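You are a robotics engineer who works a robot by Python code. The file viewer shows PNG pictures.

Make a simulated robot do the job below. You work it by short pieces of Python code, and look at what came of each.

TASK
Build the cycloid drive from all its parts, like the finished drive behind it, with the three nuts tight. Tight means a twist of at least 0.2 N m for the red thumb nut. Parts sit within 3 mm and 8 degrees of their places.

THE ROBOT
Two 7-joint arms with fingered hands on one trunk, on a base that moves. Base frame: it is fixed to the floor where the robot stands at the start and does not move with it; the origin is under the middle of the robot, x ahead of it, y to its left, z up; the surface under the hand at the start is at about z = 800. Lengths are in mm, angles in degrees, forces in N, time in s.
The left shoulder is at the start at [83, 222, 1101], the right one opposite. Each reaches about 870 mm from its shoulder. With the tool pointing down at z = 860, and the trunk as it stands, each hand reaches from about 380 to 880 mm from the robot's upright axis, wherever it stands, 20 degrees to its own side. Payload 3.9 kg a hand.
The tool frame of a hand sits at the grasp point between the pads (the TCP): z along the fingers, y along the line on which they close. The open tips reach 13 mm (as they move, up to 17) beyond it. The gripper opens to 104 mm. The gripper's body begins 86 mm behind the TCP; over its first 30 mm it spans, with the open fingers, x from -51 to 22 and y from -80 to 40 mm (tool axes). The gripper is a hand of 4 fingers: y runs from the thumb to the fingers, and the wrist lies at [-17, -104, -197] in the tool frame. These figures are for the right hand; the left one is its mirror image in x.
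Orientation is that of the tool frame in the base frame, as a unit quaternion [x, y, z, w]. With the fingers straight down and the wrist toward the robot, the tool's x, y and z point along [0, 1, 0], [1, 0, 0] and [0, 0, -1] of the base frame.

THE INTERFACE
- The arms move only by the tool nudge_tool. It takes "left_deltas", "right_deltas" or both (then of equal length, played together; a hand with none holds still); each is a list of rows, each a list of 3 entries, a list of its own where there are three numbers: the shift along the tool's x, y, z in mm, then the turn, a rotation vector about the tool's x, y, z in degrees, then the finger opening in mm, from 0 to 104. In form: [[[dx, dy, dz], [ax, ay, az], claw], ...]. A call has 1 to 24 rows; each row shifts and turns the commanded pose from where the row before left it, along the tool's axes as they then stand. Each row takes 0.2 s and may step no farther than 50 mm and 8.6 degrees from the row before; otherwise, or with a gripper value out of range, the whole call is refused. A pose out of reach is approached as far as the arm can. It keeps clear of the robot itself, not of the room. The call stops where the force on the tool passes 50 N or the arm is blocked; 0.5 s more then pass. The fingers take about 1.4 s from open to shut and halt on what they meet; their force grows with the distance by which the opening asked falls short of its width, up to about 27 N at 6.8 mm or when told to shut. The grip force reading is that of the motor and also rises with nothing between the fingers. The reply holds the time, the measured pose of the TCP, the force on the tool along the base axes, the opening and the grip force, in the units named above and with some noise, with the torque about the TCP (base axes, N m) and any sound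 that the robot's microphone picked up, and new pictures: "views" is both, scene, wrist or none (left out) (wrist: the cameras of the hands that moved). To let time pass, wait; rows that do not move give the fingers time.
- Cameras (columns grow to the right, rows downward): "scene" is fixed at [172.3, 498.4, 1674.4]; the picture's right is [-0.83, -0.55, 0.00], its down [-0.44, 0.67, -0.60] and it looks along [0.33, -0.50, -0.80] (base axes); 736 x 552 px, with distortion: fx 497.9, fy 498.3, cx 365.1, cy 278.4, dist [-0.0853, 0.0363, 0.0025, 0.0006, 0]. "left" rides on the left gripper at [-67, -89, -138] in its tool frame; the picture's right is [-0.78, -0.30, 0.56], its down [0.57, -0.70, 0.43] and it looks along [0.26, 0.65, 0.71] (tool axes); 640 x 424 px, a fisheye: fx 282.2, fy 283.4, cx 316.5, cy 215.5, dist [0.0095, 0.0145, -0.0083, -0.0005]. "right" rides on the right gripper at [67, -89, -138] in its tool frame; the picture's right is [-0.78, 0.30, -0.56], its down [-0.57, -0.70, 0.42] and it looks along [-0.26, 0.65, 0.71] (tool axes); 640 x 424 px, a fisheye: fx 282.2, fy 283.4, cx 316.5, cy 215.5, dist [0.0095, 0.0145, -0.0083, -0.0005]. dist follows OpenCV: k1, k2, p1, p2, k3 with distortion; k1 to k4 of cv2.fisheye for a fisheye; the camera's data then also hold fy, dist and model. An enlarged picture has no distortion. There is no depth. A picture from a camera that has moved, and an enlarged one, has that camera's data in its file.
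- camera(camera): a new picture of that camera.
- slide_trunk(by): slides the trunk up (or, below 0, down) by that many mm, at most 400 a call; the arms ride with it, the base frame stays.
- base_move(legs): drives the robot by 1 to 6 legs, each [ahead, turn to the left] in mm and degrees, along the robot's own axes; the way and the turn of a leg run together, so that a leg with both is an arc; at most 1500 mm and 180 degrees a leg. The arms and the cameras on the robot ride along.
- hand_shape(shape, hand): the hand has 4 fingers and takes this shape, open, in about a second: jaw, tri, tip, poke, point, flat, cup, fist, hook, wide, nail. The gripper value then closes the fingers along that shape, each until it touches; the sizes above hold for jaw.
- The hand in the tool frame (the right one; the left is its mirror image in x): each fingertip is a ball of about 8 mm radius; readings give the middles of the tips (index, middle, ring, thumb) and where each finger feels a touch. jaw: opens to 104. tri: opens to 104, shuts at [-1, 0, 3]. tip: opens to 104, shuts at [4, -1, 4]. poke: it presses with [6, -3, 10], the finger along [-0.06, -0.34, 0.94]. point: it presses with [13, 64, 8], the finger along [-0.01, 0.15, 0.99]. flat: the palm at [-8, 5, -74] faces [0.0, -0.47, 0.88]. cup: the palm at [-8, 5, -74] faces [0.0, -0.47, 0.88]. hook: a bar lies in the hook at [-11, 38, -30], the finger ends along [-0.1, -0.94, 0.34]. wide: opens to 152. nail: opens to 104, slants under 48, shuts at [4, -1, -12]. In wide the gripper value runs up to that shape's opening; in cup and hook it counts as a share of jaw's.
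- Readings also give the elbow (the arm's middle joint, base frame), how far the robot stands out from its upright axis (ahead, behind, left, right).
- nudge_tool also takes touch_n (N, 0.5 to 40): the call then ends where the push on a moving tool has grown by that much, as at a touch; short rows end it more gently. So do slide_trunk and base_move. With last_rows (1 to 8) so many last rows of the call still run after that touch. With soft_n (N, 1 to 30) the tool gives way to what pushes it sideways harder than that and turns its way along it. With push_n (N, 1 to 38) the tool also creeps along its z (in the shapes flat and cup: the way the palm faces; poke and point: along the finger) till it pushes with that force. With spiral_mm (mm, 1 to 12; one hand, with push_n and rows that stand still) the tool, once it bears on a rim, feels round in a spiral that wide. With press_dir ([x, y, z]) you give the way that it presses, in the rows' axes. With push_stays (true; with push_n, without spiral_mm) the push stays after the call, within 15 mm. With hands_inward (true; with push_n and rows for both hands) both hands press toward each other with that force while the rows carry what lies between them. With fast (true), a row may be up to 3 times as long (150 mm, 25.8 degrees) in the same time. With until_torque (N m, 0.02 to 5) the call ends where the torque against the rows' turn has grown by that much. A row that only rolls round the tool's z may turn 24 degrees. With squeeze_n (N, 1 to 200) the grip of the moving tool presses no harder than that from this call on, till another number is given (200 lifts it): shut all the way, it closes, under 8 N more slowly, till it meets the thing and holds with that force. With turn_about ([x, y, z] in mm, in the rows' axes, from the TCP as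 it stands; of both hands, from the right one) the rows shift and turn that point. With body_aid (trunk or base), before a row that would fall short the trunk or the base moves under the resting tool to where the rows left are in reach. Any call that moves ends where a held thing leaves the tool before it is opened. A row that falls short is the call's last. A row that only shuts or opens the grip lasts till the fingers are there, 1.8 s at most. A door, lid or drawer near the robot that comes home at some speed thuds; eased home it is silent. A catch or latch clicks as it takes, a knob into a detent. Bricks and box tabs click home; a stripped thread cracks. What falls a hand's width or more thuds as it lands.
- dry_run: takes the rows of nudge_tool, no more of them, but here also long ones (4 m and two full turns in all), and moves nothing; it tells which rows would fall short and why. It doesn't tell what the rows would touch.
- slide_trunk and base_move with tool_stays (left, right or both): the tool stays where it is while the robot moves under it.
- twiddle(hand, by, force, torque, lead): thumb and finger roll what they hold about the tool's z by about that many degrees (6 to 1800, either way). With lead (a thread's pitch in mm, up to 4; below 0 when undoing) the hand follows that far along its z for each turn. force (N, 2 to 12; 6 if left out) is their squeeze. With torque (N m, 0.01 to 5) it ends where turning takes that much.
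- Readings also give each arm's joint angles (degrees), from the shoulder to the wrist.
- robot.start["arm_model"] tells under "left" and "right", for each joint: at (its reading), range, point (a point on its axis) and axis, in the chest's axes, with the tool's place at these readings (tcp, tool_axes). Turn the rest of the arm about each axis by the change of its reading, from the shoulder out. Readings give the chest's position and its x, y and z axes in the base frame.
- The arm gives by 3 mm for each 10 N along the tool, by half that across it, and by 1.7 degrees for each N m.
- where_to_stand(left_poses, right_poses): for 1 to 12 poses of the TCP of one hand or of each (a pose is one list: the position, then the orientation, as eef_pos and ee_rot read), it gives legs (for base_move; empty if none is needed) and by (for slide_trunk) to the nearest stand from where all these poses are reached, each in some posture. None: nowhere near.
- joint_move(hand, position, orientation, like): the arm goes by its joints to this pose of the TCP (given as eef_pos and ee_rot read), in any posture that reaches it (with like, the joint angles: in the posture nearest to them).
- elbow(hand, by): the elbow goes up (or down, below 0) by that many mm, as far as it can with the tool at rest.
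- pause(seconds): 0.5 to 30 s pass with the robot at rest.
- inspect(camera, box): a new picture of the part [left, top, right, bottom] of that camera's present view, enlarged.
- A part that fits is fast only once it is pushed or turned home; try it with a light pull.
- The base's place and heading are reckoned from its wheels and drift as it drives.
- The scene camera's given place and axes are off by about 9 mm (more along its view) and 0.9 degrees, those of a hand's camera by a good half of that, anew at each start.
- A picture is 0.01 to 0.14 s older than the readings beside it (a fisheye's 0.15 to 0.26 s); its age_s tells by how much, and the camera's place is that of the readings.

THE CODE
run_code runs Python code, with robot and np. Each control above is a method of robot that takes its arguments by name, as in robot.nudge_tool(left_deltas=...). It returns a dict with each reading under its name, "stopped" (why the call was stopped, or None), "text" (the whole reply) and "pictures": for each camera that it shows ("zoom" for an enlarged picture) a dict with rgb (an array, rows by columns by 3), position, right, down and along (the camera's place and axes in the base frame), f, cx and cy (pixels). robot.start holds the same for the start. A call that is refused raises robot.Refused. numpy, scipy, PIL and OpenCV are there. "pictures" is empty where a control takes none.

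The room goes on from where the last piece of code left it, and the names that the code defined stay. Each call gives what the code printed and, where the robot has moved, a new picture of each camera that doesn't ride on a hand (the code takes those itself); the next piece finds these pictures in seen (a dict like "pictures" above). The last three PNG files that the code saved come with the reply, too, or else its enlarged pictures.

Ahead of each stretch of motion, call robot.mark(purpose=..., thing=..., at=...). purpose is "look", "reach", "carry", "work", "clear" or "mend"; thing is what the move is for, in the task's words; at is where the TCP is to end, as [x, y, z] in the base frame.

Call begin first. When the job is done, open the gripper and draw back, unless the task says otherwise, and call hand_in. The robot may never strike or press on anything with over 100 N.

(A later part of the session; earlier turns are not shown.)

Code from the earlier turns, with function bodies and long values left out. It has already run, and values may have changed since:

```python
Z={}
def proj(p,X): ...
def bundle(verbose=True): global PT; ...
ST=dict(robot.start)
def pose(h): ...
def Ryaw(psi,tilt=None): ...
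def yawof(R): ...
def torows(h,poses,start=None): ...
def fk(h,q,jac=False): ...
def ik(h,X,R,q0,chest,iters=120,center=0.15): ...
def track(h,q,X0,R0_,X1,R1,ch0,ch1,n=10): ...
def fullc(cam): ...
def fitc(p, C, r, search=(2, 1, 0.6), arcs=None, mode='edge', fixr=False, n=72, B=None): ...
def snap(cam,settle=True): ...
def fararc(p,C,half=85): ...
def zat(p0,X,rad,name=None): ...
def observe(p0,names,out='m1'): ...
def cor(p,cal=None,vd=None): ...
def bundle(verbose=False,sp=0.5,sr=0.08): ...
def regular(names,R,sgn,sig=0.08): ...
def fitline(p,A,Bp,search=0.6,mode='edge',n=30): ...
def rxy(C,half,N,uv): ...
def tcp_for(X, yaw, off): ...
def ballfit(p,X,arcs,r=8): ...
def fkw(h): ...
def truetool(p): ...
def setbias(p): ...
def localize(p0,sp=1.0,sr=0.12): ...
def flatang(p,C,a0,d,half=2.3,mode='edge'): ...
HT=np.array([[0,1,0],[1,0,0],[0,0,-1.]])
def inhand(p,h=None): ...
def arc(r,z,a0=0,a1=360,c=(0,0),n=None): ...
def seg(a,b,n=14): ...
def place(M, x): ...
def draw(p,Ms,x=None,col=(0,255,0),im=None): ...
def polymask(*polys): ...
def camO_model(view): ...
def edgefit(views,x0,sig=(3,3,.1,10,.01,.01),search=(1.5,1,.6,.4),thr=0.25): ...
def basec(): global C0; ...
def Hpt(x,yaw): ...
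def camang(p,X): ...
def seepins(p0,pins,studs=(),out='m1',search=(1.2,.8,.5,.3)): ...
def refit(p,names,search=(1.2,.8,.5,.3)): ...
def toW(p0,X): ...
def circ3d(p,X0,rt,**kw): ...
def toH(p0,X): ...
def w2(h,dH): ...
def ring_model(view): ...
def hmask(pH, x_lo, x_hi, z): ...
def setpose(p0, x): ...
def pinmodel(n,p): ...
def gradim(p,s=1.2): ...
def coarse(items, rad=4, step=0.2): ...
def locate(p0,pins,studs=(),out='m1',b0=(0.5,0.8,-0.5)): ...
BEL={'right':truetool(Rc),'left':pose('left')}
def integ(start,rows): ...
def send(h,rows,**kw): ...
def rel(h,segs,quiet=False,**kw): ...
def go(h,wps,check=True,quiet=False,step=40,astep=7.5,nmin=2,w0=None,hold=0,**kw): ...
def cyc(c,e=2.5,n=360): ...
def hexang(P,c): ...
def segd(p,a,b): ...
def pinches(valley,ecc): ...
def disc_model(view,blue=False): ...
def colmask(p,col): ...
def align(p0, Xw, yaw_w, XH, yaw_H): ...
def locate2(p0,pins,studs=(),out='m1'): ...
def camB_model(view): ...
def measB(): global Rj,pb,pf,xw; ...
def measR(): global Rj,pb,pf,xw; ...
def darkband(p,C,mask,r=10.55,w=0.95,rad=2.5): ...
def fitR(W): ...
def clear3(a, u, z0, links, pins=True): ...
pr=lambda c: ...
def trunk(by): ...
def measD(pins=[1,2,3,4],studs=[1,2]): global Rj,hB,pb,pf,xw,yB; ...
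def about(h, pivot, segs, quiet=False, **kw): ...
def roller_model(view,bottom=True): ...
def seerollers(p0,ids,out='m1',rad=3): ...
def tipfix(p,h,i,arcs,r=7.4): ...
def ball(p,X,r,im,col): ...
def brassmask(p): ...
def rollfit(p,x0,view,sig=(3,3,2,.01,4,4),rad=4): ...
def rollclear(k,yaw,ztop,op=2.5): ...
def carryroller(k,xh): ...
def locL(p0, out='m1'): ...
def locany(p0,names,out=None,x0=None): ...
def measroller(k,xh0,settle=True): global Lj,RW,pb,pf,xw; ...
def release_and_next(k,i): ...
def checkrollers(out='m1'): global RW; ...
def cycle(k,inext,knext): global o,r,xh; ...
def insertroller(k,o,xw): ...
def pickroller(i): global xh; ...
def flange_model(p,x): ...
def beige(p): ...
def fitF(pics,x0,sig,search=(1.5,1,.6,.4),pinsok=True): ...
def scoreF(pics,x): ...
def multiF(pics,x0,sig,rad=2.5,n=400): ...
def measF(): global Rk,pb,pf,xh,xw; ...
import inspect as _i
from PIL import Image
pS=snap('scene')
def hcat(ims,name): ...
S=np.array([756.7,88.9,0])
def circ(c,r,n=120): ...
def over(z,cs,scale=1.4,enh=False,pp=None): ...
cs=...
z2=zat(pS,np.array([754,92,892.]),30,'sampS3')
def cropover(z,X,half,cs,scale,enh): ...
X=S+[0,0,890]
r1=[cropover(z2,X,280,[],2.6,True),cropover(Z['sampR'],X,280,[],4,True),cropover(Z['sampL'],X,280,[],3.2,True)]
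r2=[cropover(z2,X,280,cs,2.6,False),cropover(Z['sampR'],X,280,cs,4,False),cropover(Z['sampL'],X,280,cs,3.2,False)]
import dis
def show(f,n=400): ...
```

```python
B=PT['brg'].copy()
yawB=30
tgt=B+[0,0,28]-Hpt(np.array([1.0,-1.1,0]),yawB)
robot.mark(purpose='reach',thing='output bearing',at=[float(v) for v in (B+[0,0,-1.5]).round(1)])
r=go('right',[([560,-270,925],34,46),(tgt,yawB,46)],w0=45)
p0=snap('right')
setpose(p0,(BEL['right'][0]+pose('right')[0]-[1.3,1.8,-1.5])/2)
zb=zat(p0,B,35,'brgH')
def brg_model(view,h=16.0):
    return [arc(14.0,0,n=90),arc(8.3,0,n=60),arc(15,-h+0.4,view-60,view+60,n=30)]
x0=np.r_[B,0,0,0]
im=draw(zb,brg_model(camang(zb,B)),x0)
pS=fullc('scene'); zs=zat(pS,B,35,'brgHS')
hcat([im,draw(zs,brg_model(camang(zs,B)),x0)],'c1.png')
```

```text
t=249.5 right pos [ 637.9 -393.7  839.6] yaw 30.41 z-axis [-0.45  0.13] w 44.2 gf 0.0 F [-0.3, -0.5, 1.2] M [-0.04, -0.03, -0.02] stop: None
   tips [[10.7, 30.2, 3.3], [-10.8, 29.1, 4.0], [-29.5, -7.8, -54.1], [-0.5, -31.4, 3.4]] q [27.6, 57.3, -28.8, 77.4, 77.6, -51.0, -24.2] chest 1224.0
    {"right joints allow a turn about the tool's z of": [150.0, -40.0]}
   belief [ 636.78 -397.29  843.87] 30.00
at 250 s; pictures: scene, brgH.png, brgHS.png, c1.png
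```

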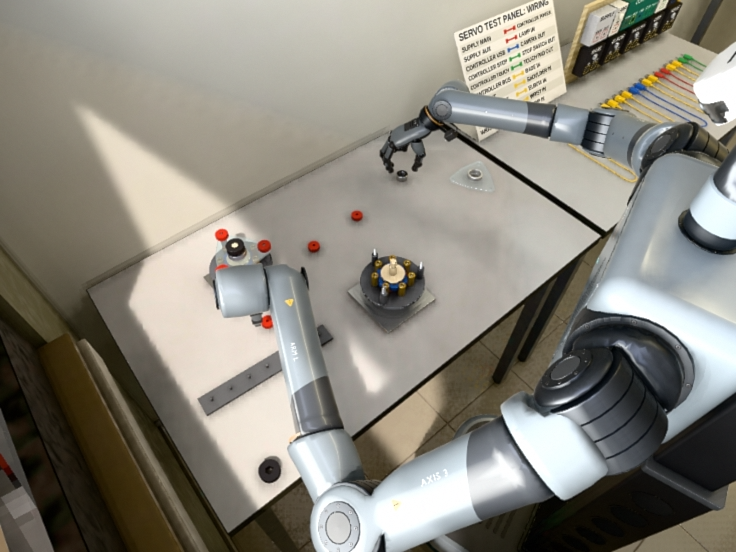

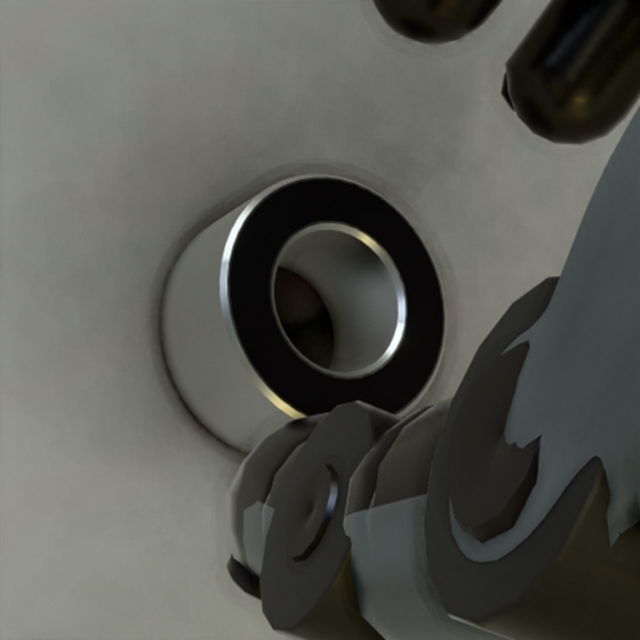

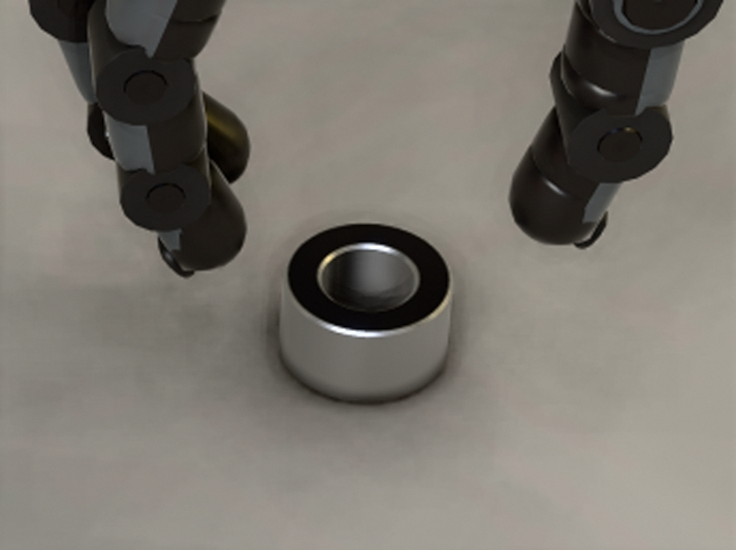

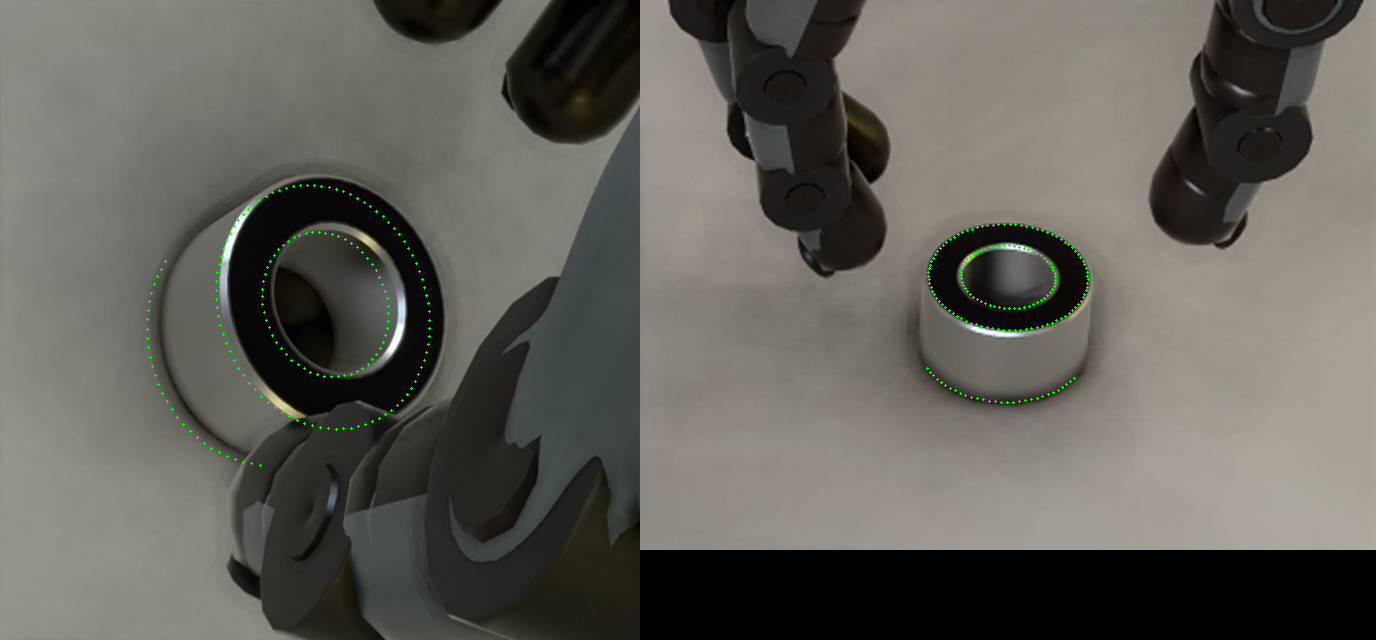

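```python
def brg_model(view,h=16.0,ri=8.8):
    return [arc(14.0,0,n=90),arc(ri,0,n=60),arc(15,-h+0.4,view-60,view+60,n=30)]
for r_ in (14.0,8.8):
    print('scene',fitc(zs,B,r_,search=(0.8,0.5)))
d=coarse([(zb,place(np.vstack(brg_model(camang(zb,B))[:2]),x0))],rad=4)
print(d)
mk=lambda uv: uv[:,1]<395
xh,e,fr=edgefit([(zb,brg_model(camang(zb,B)),mk)],np.r_[B+d,0,0,0],sig=(3,3,0.01,0.01,0.01,0.01),search=(1,0.6,0.4))
print(xh,e,fr,toH(p0,xh[:3]))
xh2,e,fr=edgefit([(zb,brg_model(camang(zb,B)),mk)],xh,sig=(5,5,5,0.01,0.01,0.01),search=(0.6,0.4))
print(xh2,e,fr,toH(p0,xh2[:3]))
print(truetool(p0)[0])
# fingertip balls in scene
tips=np.array(ST['right_fingertips'])[[0,1,3]]
TW=toW(p0,tips@HT.T)
print(TW)
def sph(p,C,r,n=40):
    q=cor(p); v=C-q['position']; v/=np.linalg.norm(v); a=np.cross(v,[0,0,1.]); a/=np.linalg.norm(a); b=np.cross(v,a)
    t=np.linspace(0,2*np.pi,n)
    return C+r*(np.cos(t)[:,None]*a+np.sin(t)[:,None]*b)
im2=draw(zs,[sph(zs,TW[i],[7.4,7.4,8.4][i]) for i in range(3)])
hcat([draw(zb,brg_model(camang(zb,B)),xh),im2],'c1.png')
```

```text
scene (array([ 638.17, -397.7 ,  815.87]), np.float64(14.247256706565619), 0.0037254237492792336)
scene (array([ 638.12, -397.64,  815.87]), np.float64(9.000405317121395), 0.03713919040609899)
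[ 2.2 -0.2  0. ]
[ 640.38 -398.04  815.87   -0.     -0.     -0.  ] 0.071 0.66 [  2.63  -3.37 -26.64]
[ 637.79 -397.83  819.3    -0.     -0.     -0.  ] 0.027 0.96 [  0.48  -1.88 -23.23]
[ 636.59 -396.39  842.53]
[[ 657.16 -371.86  839.01]
 [ 667.11 -390.94  838.29]
 [ 609.76 -412.77  839.38]]
at 250 s; pictures: c1.png
```

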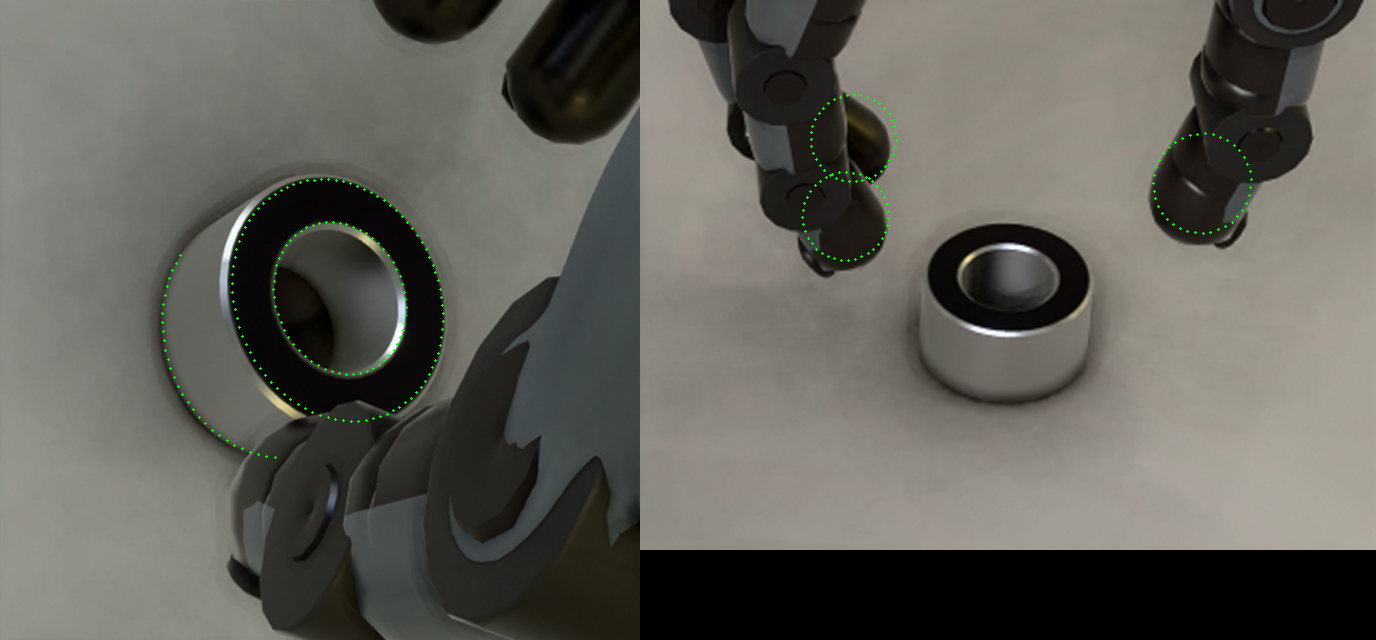

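```python
def brg_model(view,h=16.0,bot=True):
    M=[arc(14.25,0,n=90),arc(9.0,0,n=60)]
    if bot: M.append(arc(15,-h+0.4,view-60,view+60,n=30))
    return M
xh2,e,fr=edgefit([(zb,brg_model(camang(zb,B),bot=False),mk)],xh,sig=(5,5,5,0.01,0.01,0.01),search=(0.6,0.4,0.3))
print(xh2,e,fr,toH(p0,xh2[:3]))
xt=truetool(p0)[0]+(B-xh2[:3])
print('tool from bearing',xt, 'reading-based',pose('right')[0]-[1.3,1.8,-1.5])
TW2=TW+(B-xh2[:3])
hcat([draw(zb,brg_model(camang(zb,B)),xh2),draw(zs,[sph(zs,TW2[i],[7.4,7.4,8.4][i]) for i in range(3)])],'c1.png')
```

```text
[ 639.44 -398.    816.83   -0.     -0.     -0.  ] 0.021 1.0 [  1.84  -2.86 -25.69]
tool from bearing [ 635.34 -396.14  841.57] reading-based [ 636.4 -395.5  841.2]
at 250 s; pictures: c1.png
```

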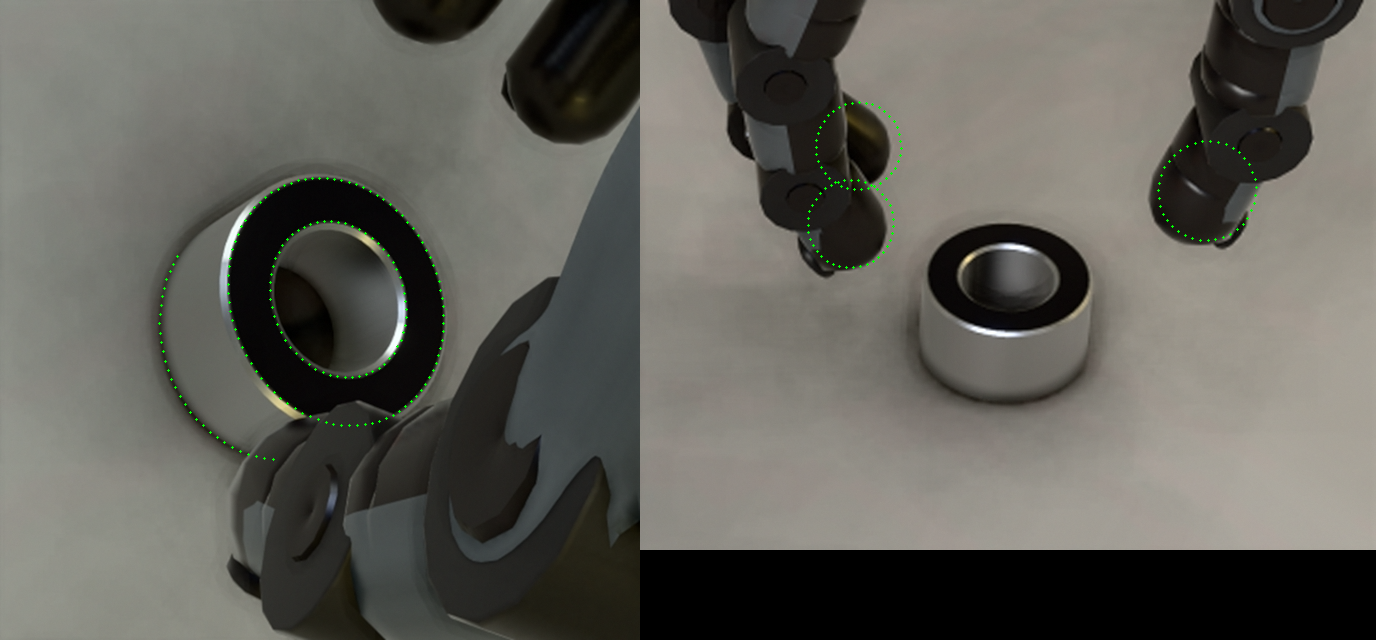

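```python
BEL['right']=(np.array([635.8,-395.9,841.4]),BEL['right'][1])
d=Hpt(np.array([0.5,-1.4,0]),yawB)
r=rel('right',[(d+[0,0,-14],0,44,2),([0,0,-13.3],0,42,2)],touch_n=3)
r=rel('right',[([0,0,0],0,0,3)],squeeze_n=6)
p0=snap('right'); setpose(p0,BEL['right'][0])
zb=zat(p0,B,35,'brgH')
pS=fullc('scene'); zs=zat(pS,B,35,'brgHS')
print(ST.get('right_touch'))
hcat([draw(zb,brg_model(camang(zb,B)),x0),draw(zs,brg_model(camang(zs,B)),x0)],'c1.png')
```

```text
t=251.4 right pos [ 638. -397.  813.] yaw 30.41 z-axis [-0.36  0.07] w 41.4 gf 0.0 F [0.8, 0.2, 0.8] M [-0.02, -0.05, -0.01] stop: None
   tips [[8.3, 29.1, 4.3], [-11.1, 29.3, 3.5], [-29.5, -7.8, -54.1], [0.4, -29.1, 2.2]] q [27.9, 54.6, -29.7, 73.1, 77.6, -49.1, -27.4] chest 1224.0
    {'right_touch': [None, [-12.7, 27.0, 12.7], None, None], "right joints allow a turn about the tool's z of": [150.0, -40.0]}
   belief [ 636.93 -396.86  814.1 ] 30.00
t=253.1 right pos [ 637.8 -397.3  812.6] yaw 30.41 z-axis [-0.36  0.07] w 24.0 gf 4.7 F [0.3, 0.3, -0.5] M [-0.01, 0.0, 0.0] stop: None
   tips [[8.6, 19.0, 3.2], [-10.9, 17.8, 4.0], [-29.7, -7.2, -58.9], [0.5, -22.1, 2.4]] q [27.9, 54.5, -29.7, 73.1, 77.5, -49.1, -27.3] chest 1224.0
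    {'left_mean force': [-0.14, 0.0, 0.08], 'right_mean force': [-0.07, 0.08, 0.18], 'right_touch': [[7.2, 13.2, 4.9], [-7.5, 13.6, 4.0], None, [1.1, -15.2, 3.3]], "right joints allow a turn about the tool's z of": [150.0, -40.0]}
   belief [ 636.93 -396.86  814.1 ] 30.00
[[7.0, 13.0, 3.5], [-7.0, 13.0, 3.5], None, [0.6, -15.3, 3.1]]
at 254 s; pictures: scene, brgH.png, brgHS.png, c1.png
```

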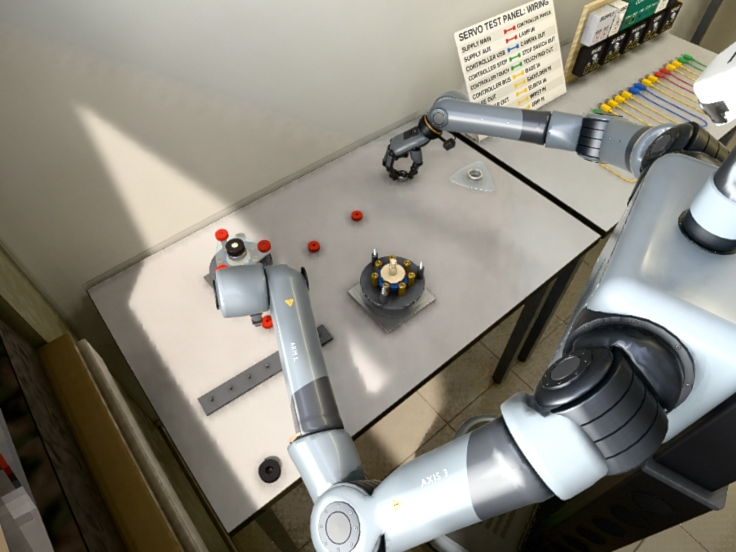

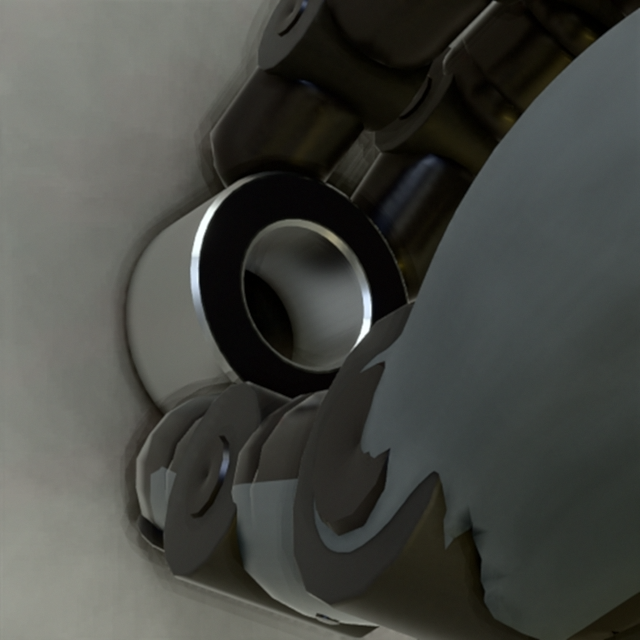

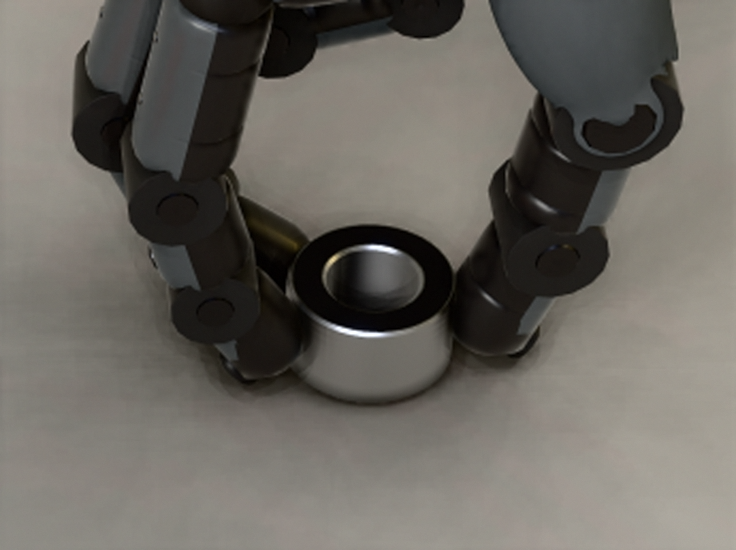

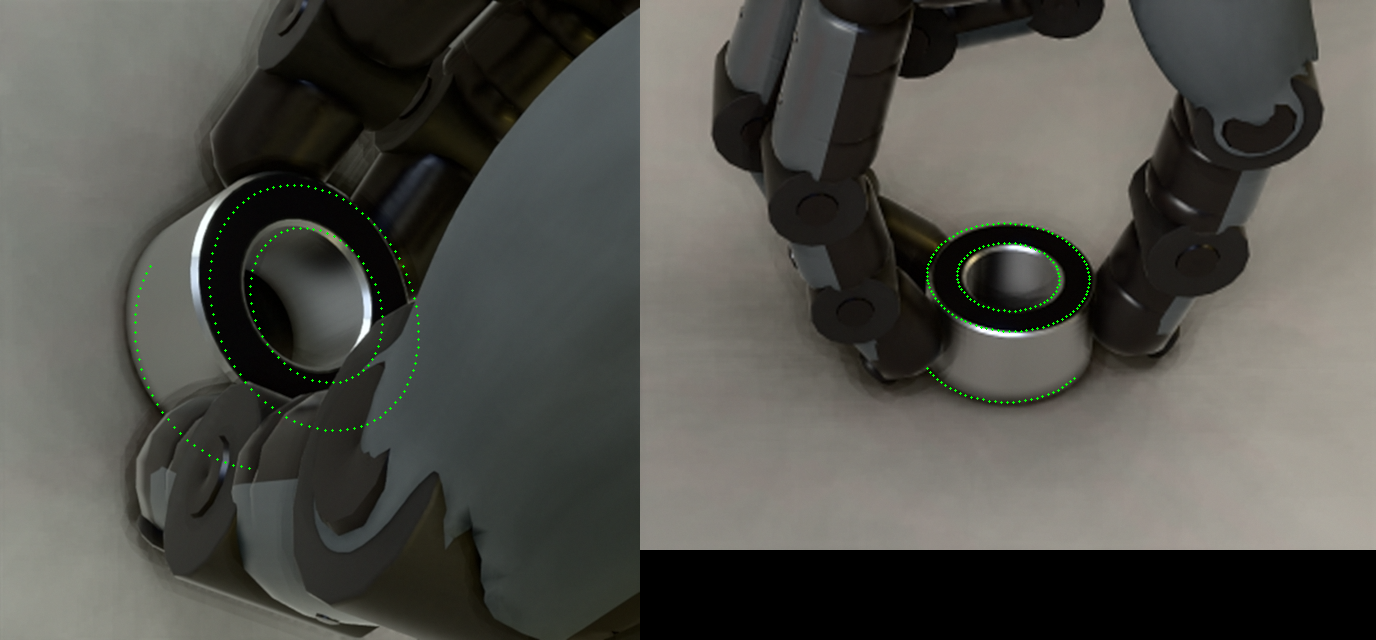

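```python
F0=np.array([461.95,-52.24,884.1])
robot.mark(purpose='carry',thing='output bearing',at=[462.,-52.,898.5])
P0=BEL['right'][0]
yawP=38
tgt=np.r_[F0[:2],942.]-Hpt(np.array([0.3,-0.3,0]),yawP)
r=go('right',[(P0+[0,0,25],30,0),([575,-270,925],33,0),([485,-105,950],37,0),(tgt,yawP,0)],step=32,w0=0)
p0=snap('right')
locany(p0,['pin1','pin2','pin3','pin4','stud1','stud2'],out='m1')
print(BEL['right'][0], truetool(p0)[0])
Xb=toW(p0,np.array([0.3,-0.3,1.7]))[0]
zb=zat(p0,Xb+[0,0,-10],40,'brgH')
pS=fullc('scene'); zs=zat(pS,Xb+[0,0,-15],40,'brgHS')
x0=np.r_[Xb,0,0,0]
hcat([draw(zb,brg_model(camang(zb,Xb)),x0),draw(zs,brg_model(camang(zs,Xb)),x0)],'c1.png')
```

```text
t=257.1 right pos [463.5 -52.1 942.9] yaw 38.15 z-axis [-0.31  0.15] w 23.2 gf 6.3 F [-0.5, 0.0, 0.0] M [-0.01, 0.02, 0.02] stop: None
   tips [[8.6, 19.0, 3.2], [-10.9, 17.8, 4.0], [-30.4, -5.5, -62.3], [0.4, -20.5, 3.4]] q [25.9, 49.6, -46.3, 134.3, 34.6, -72.4, 34.2] chest 1224.2
    {'right_touch': [[6.8, 14.1, 4.2], [-8.1, 13.3, 4.5], None, [0.2, -14.6, 2.8]], "right joints allow a turn about the tool's z of": [60.0, -220.0]}
   belief [461.53 -52.19 942.  ] 38.00
right located by ['r1', 'r4', 'stud1', 'stud2'] cost 1.1 [461.19 -54.49 943.86]
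[461.19 -54.49 943.86] [461.19 -54.49 943.86]
at 258 s; pictures: scene, brgH.png, brgHS.png, c1.png
```

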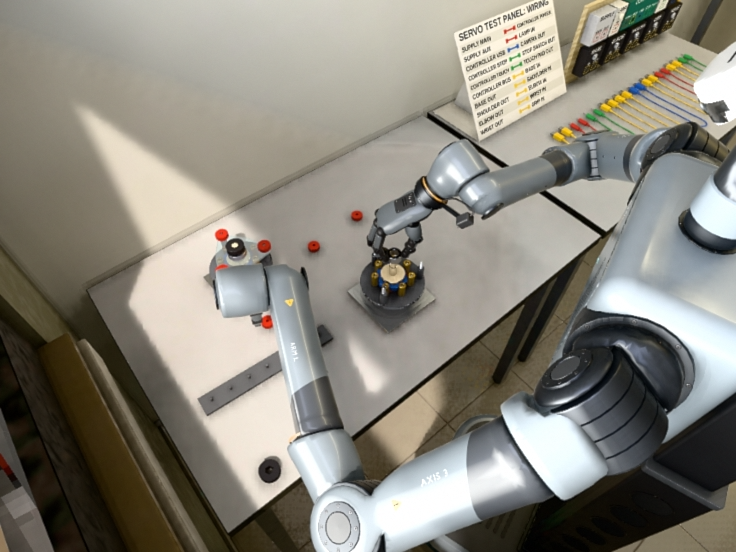

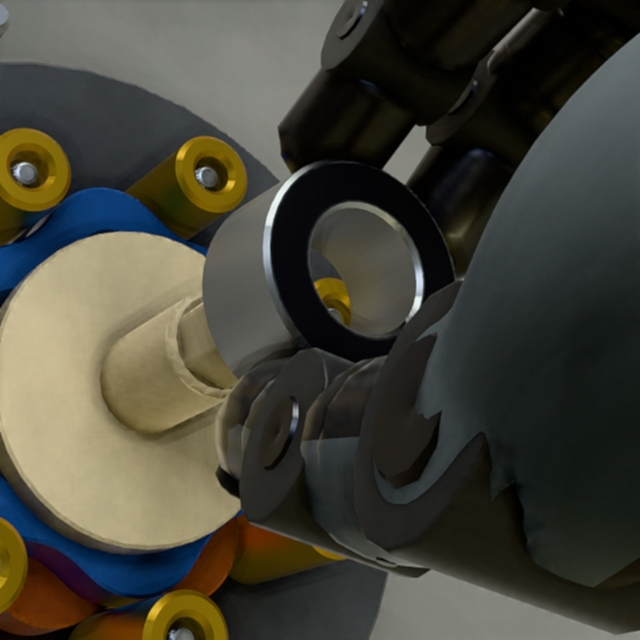

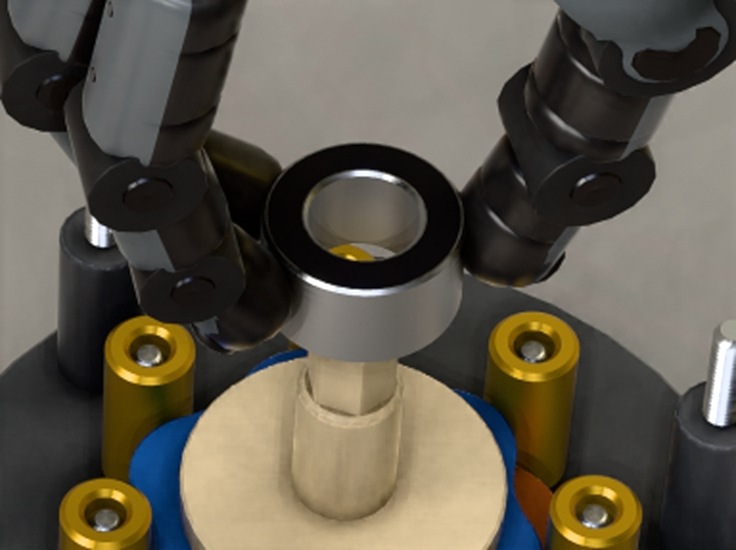

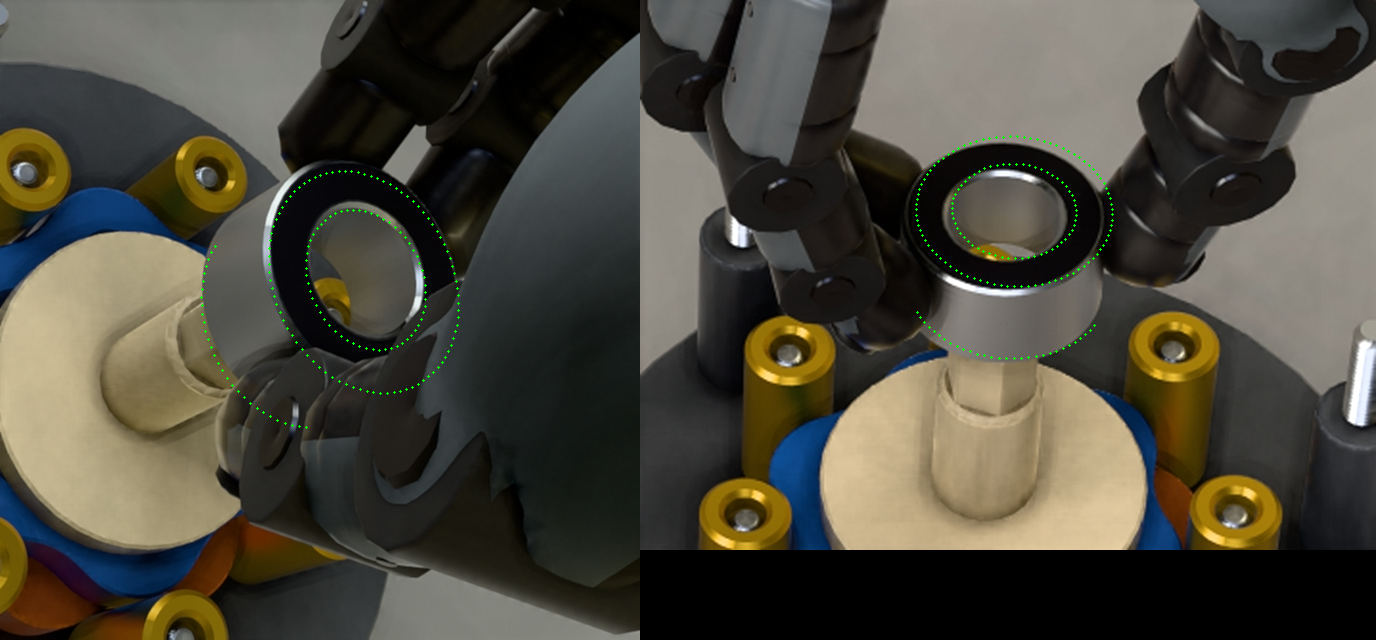

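```python
mk=lambda uv: (uv[:,1]<340)&(uv[:,0]<440)
x1=np.r_[Xb+[1.0,0.9,-0.3],0,0,0]
vs=lambda x:[(zb,brg_model(camang(zb,x[:3])),mk),(zs,brg_model(camang(zs,x[:3])))]
xb,e,fr=edgefit(vs(x1),x1,sig=(3,3,3,0.01,4,4),search=(1.2,0.8,0.5,0.3))
print(xb,e,fr,toH(p0,xb[:3]))
bot=place(np.array([[0,0,-16.]]),xb)[0]; print('bottom',bot, 'to shaft',F0-bot)
hcat([draw(zb,brg_model(camang(zb,Xb)),xb),draw(zs,brg_model(camang(zs,Xb)),xb)],'c1.png')
```

```text
[462.53 -53.31 945.26  -0.     1.2    0.97] 0.044 0.96 [1.78 0.11 1.4 ]
bottom [462.26 -52.97 929.27] to shaft [ -0.31   0.73 -45.17]
at 258 s; pictures: c1.png
```

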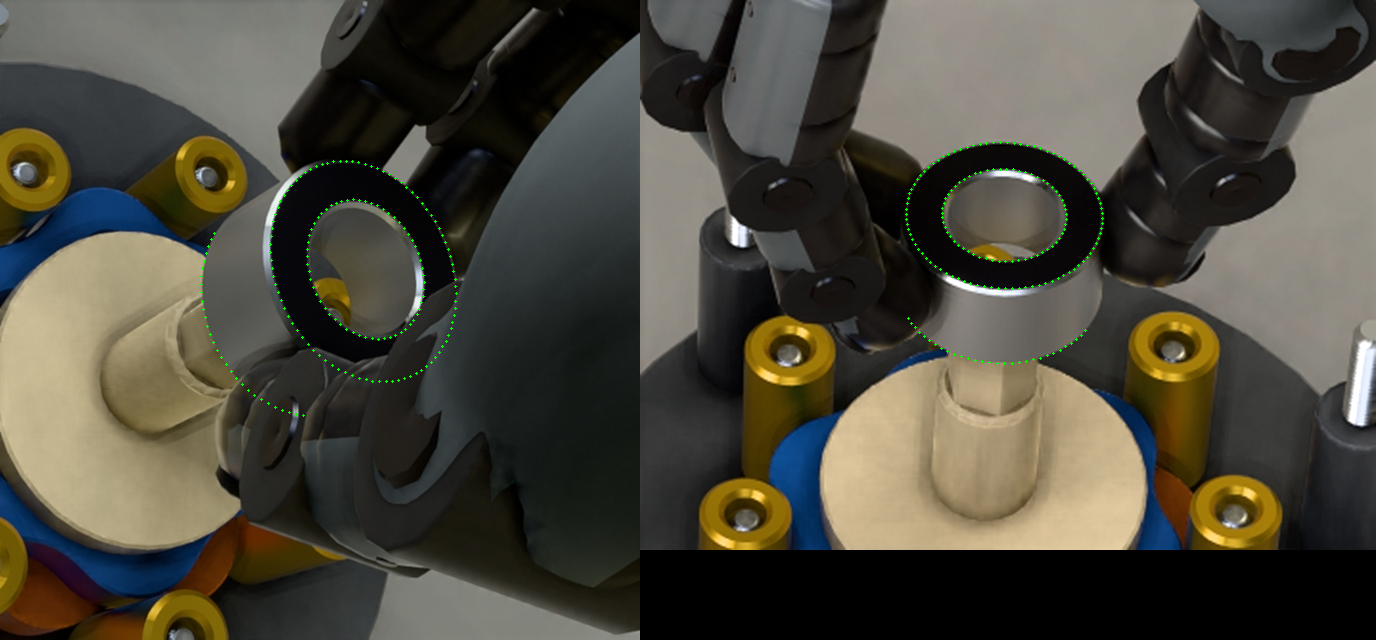

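```python
show(about)
r=about('right',bot,[([-0.31,0.73,-5],[-1.0,-0.8,0],0,2),([0,0,-41.0],[0,0,0],0,9)],touch_n=3)
p0=snap('right')
print(ST['right_wrist_force'],ST.get('right_mean force'))
setpose(p0,BEL['right'][0])
Xb=toW(p0,np.array([1.78,0.11,1.4]))[0]
zb=zat(p0,Xb+[0,0,-10],40,'brgH')
pS=fullc('scene'); zs=zat(pS,Xb+[0,0,-10],40,'brgHS')
xf=np.r_[F0+[0,0,16.1],0,0,0]
hcat([draw(zb,brg_model(camang(zb,Xb)),xf),draw(zs,brg_model(camang(zs,Xb)),xf)],'c1.png')
```

```text
about : BEL h [] UNP2 =>('p', 'R'); np array pivot float =>c; =>poses; segs UNP4 =>('d', 'rv'); =>('w', 'n'); Rot from_rotvec np radians rv n / =>dR; range n =>i; ('c', 'dR') apply ('p', 'c') - + np array d n / + =>('p', 'c'); np array d n / + =>('c', 'dR'); R * =>('R', 'poses'); append ('p', 'R') w T3 send h torows ('h', 'poses') BEL h [] T2 kw =>r; quiet brief ('h', 'r') r RET;

t=260.2 right pos [461.7 -52.2 897.5] yaw 38.15 z-axis [ 0.37 -0.82] w 23.3 gf 5.7 F [-0.4, -0.1, 0.5] M [0.01, 0.0, -0.02] stop: None
   tips [[8.6, 19.0, 3.2], [-10.9, 17.8, 4.0], [-30.4, -5.5, -62.3], [0.4, -20.5, 3.4]] q [22.8, 47.9, -51.0, 130.0, 27.4, -67.6, 33.4] chest 1224.2
    {'right_touch': [[7.4, 13.3, 4.3], [-6.8, 12.6, 4.6], None, [1.2, -16.0, 3.4]], "right joints allow a turn about the tool's z of": [90.0, -220.0]}
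[0.3, 0.2, -0.4] [-0.16, 0.48, 1.03]
at 261 s; pictures: scene, brgH.png, brgHS.png, c1.png
```

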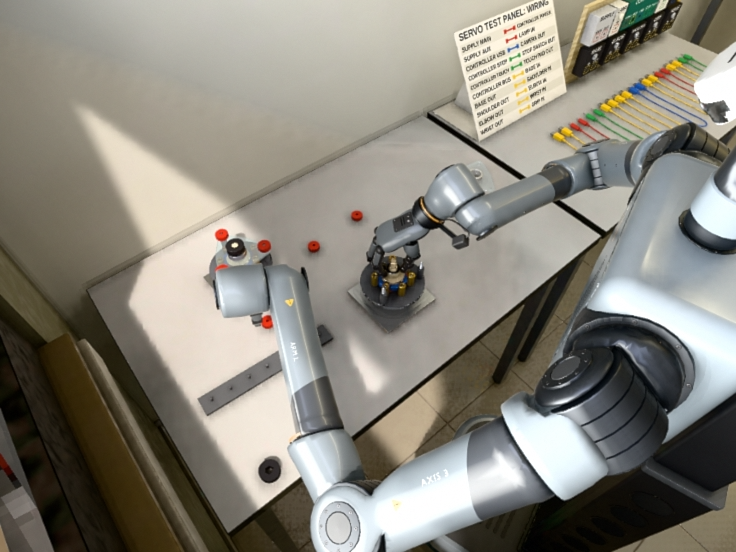

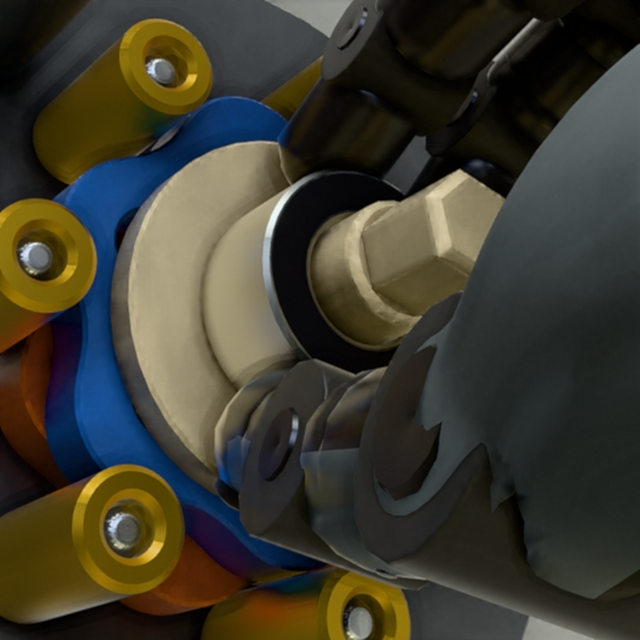

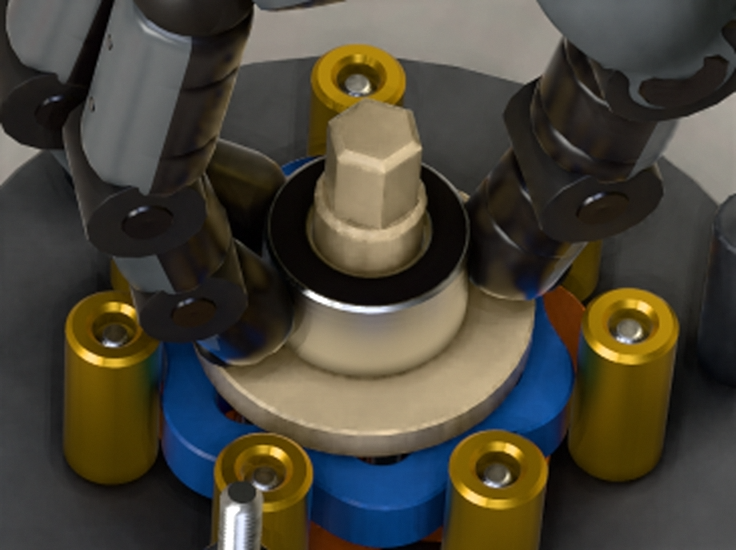

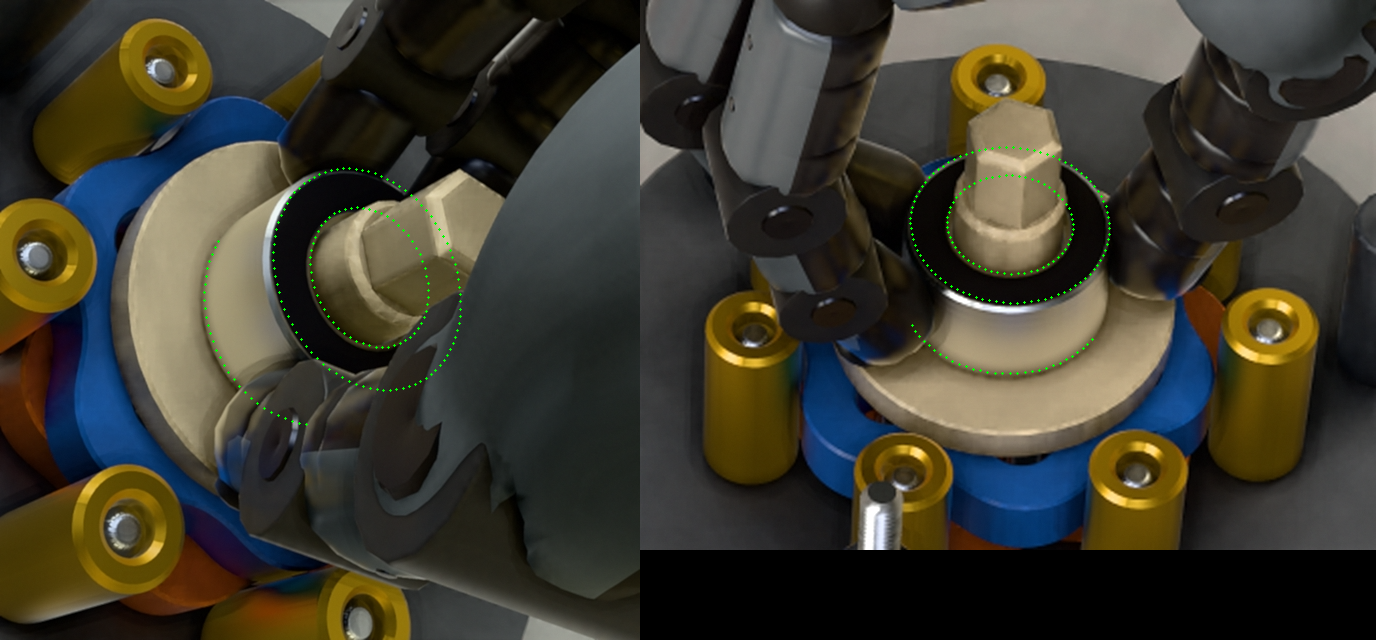

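```python
robot.mark(purpose='clear',thing='output bearing',at=[462.,-53.,945.])
r=rel('right',[([0,0,0],0,29,1),([0,0,8],0,31,1),([0,0,37],0,40,2)])
CV=np.array([477.0,-505.2,816.8])
yawC=-22
robot.mark(purpose='reach',thing='cover',at=[477.,-505.,818.5])
tgt=CV+[0,0,27]-Hpt(np.array([1.0,-0.5,0]),yawC)
r=go('right',[([465,-150,950],25,45),([473,-380,905],-8,52),(tgt,yawC,54)],w0=40)
p0=snap('right')
setpose(p0,(BEL['right'][0]+pose('right')[0]-[1.3,1.8,-1.5])/2)
zb=zat(p0,CV+[0,0,-10],80,'covH')
pS=fullc('scene'); zs=zat(pS,CV+[0,0,-10],80,'covHS')
def cov_model(view,boss=True,holes=True,hb=11.3):
    M=[]
    if boss:
        M+= [arc(15.9,0,n=70),arc(18.9,0,view+100,view+260,n=50),arc(19.5,-hb,view-70,view+70,n=40)]
    if holes:
        for k in range(3):
            a=np.radians(120*k); M.append(arc(3.6,-hb,c=(58*np.cos(a),58*np.sin(a)),n=24))
    return M
x0=np.r_[CV,42.6,0,0]
hcat([draw(zb,cov_model(camang(zb,CV)-42.6),x0),draw(zs,cov_model(camang(zs,CV)-42.6),x0)],'c1.png')
```

```text
t=262.7 right pos [462.9 -52.2 941.7] yaw 38.15 z-axis [ 0.37 -0.82] w 40.1 gf 0.0 F [0.6, -0.2, 0.4] M [-0.02, -0.02, 0.01] stop: None
   tips [[9.1, 27.2, 3.9], [-11.3, 27.7, 4.4], [-30.4, -6.9, -55.4], [-0.5, -29.0, 2.8]] q [26.3, 48.9, -47.2, 134.1, 33.0, -73.3, 34.2] chest 1224.1
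    {"right joints allow a turn about the tool's z of": [60.0, -220.0]}
   belief [460.68 -53.5  942.87] 38.29
t=265.7 right pos [ 477.6 -501.4  841.5] yaw -22.01 z-axis [-0.16  0.44] w 52.4 gf 0.1 F [0.1, -0.1, 0.6] M [-0.03, 0.03, 0.01] stop: None
   tips [[10.0, 33.5, 3.8], [-10.7, 33.9, 4.0], [-30.1, -6.3, -54.3], [0.0, -36.1, 3.1]] q [-18.6, 64.6, -4.2, 109.4, 32.3, -49.7, 49.0] chest 1223.5
    {"right joints allow a turn about the tool's z of": [90.0, -30.0]}
   belief [ 476.26 -504.36  843.79] -22.00
at 266 s; pictures: scene, covH.png, covHS.png, c1.png
```

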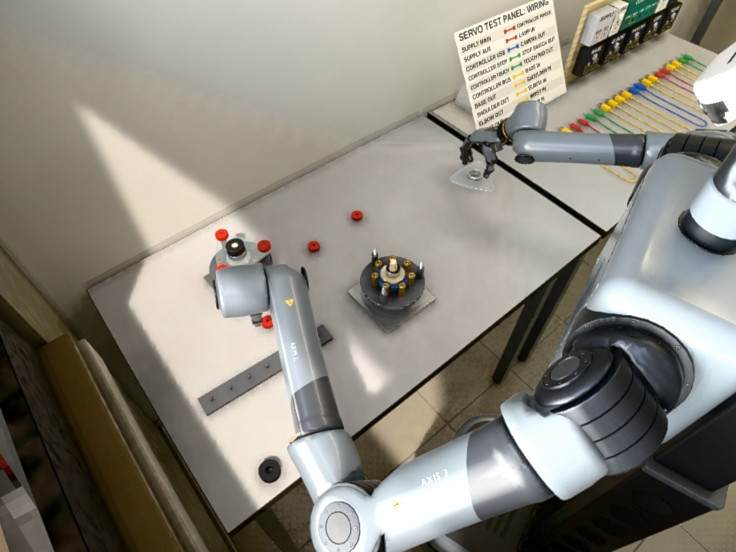

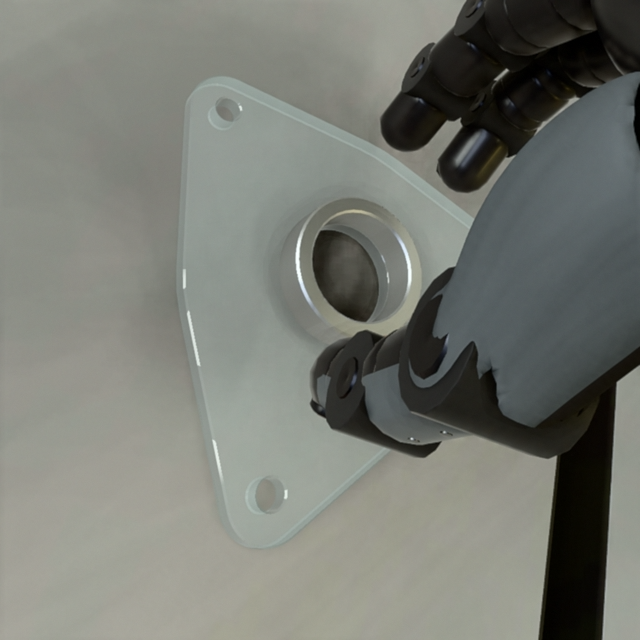

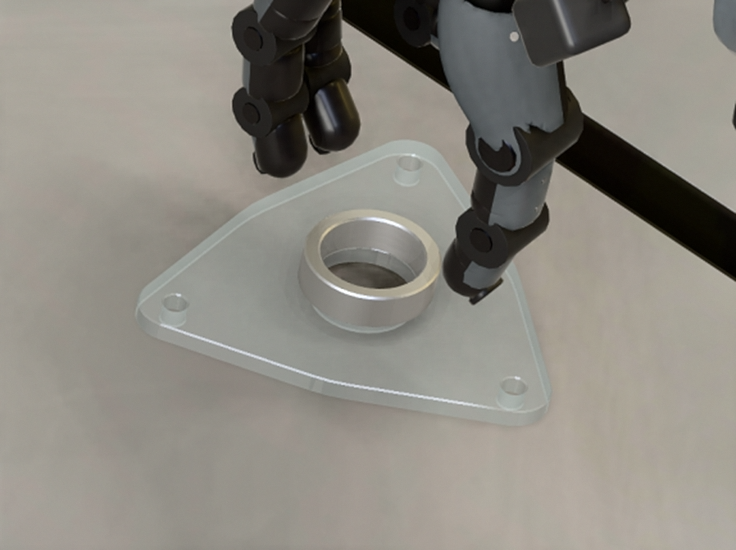

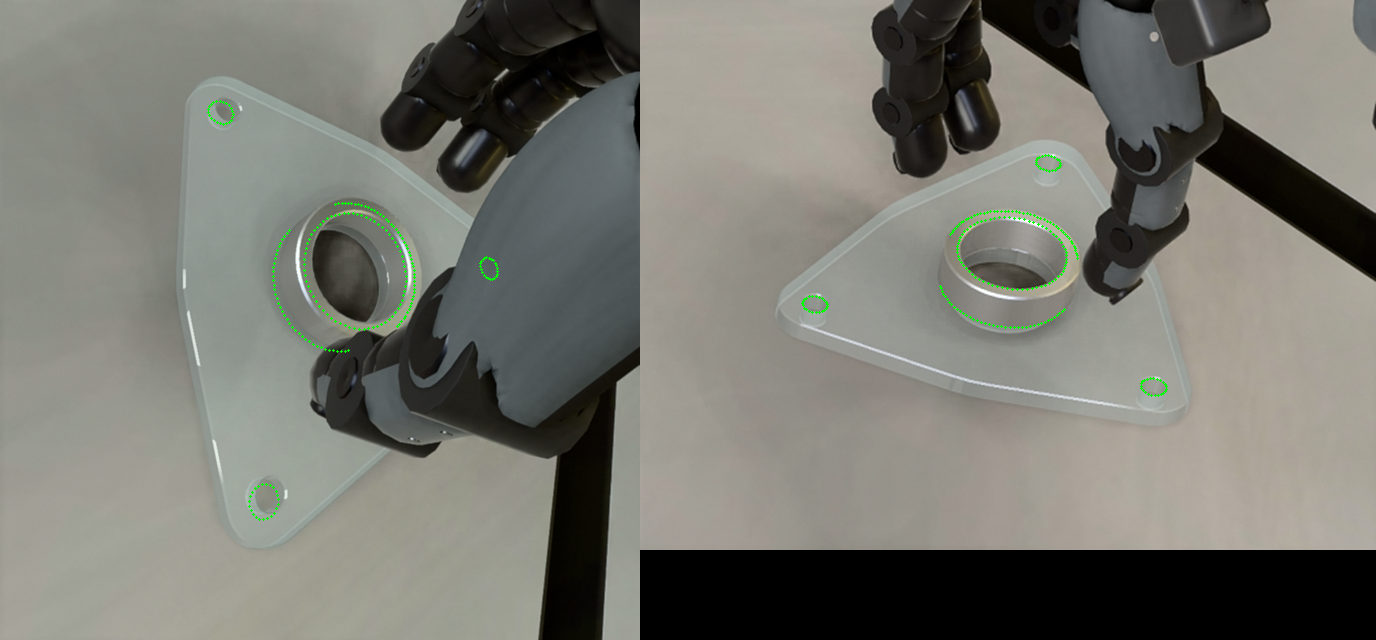

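```python
d=coarse([(zb,place(np.vstack(cov_model(camang(zb,CV)-42.6)[:3]),x0))],rad=4); print(d)
xh=x0+np.r_[d,0,0,0]
hole=lambda x,k,z=-11.3: place(np.array([[58*np.cos(np.radians(120*k)),58*np.sin(np.radians(120*k)),z]]),x)[0]
zB=zat(p0,xh[:3]+[0,0,-5],26,'cB'); zH0=zat(p0,hole(xh,0),16,'cH0'); zH1=zat(p0,hole(xh,1),16,'cH1')
ims=[draw(z,cov_model(camang(z,CV)-42.6),xh) for z in (zB,zH0,zH1)]
hcat(ims,'c1.png')
sB=zat(pS,CV+[0,0,-5],26,'sB'); sH0=zat(pS,hole(x0,0),16,'sH0'); sH1=zat(pS,hole(x0,1),16,'sH1')
ims=[draw(z,cov_model(camang(z,CV)-42.6),x0) for z in (sB,sH0)]
hcat(ims,'c2.png')
hcat([zB['rgb'],zH0['rgb'],zH1['rgb']],'c3.png')
```

```text
[ 1.8 -2.2  0. ]
at 266 s; pictures: sH1.png, c2.png, c3.png
```

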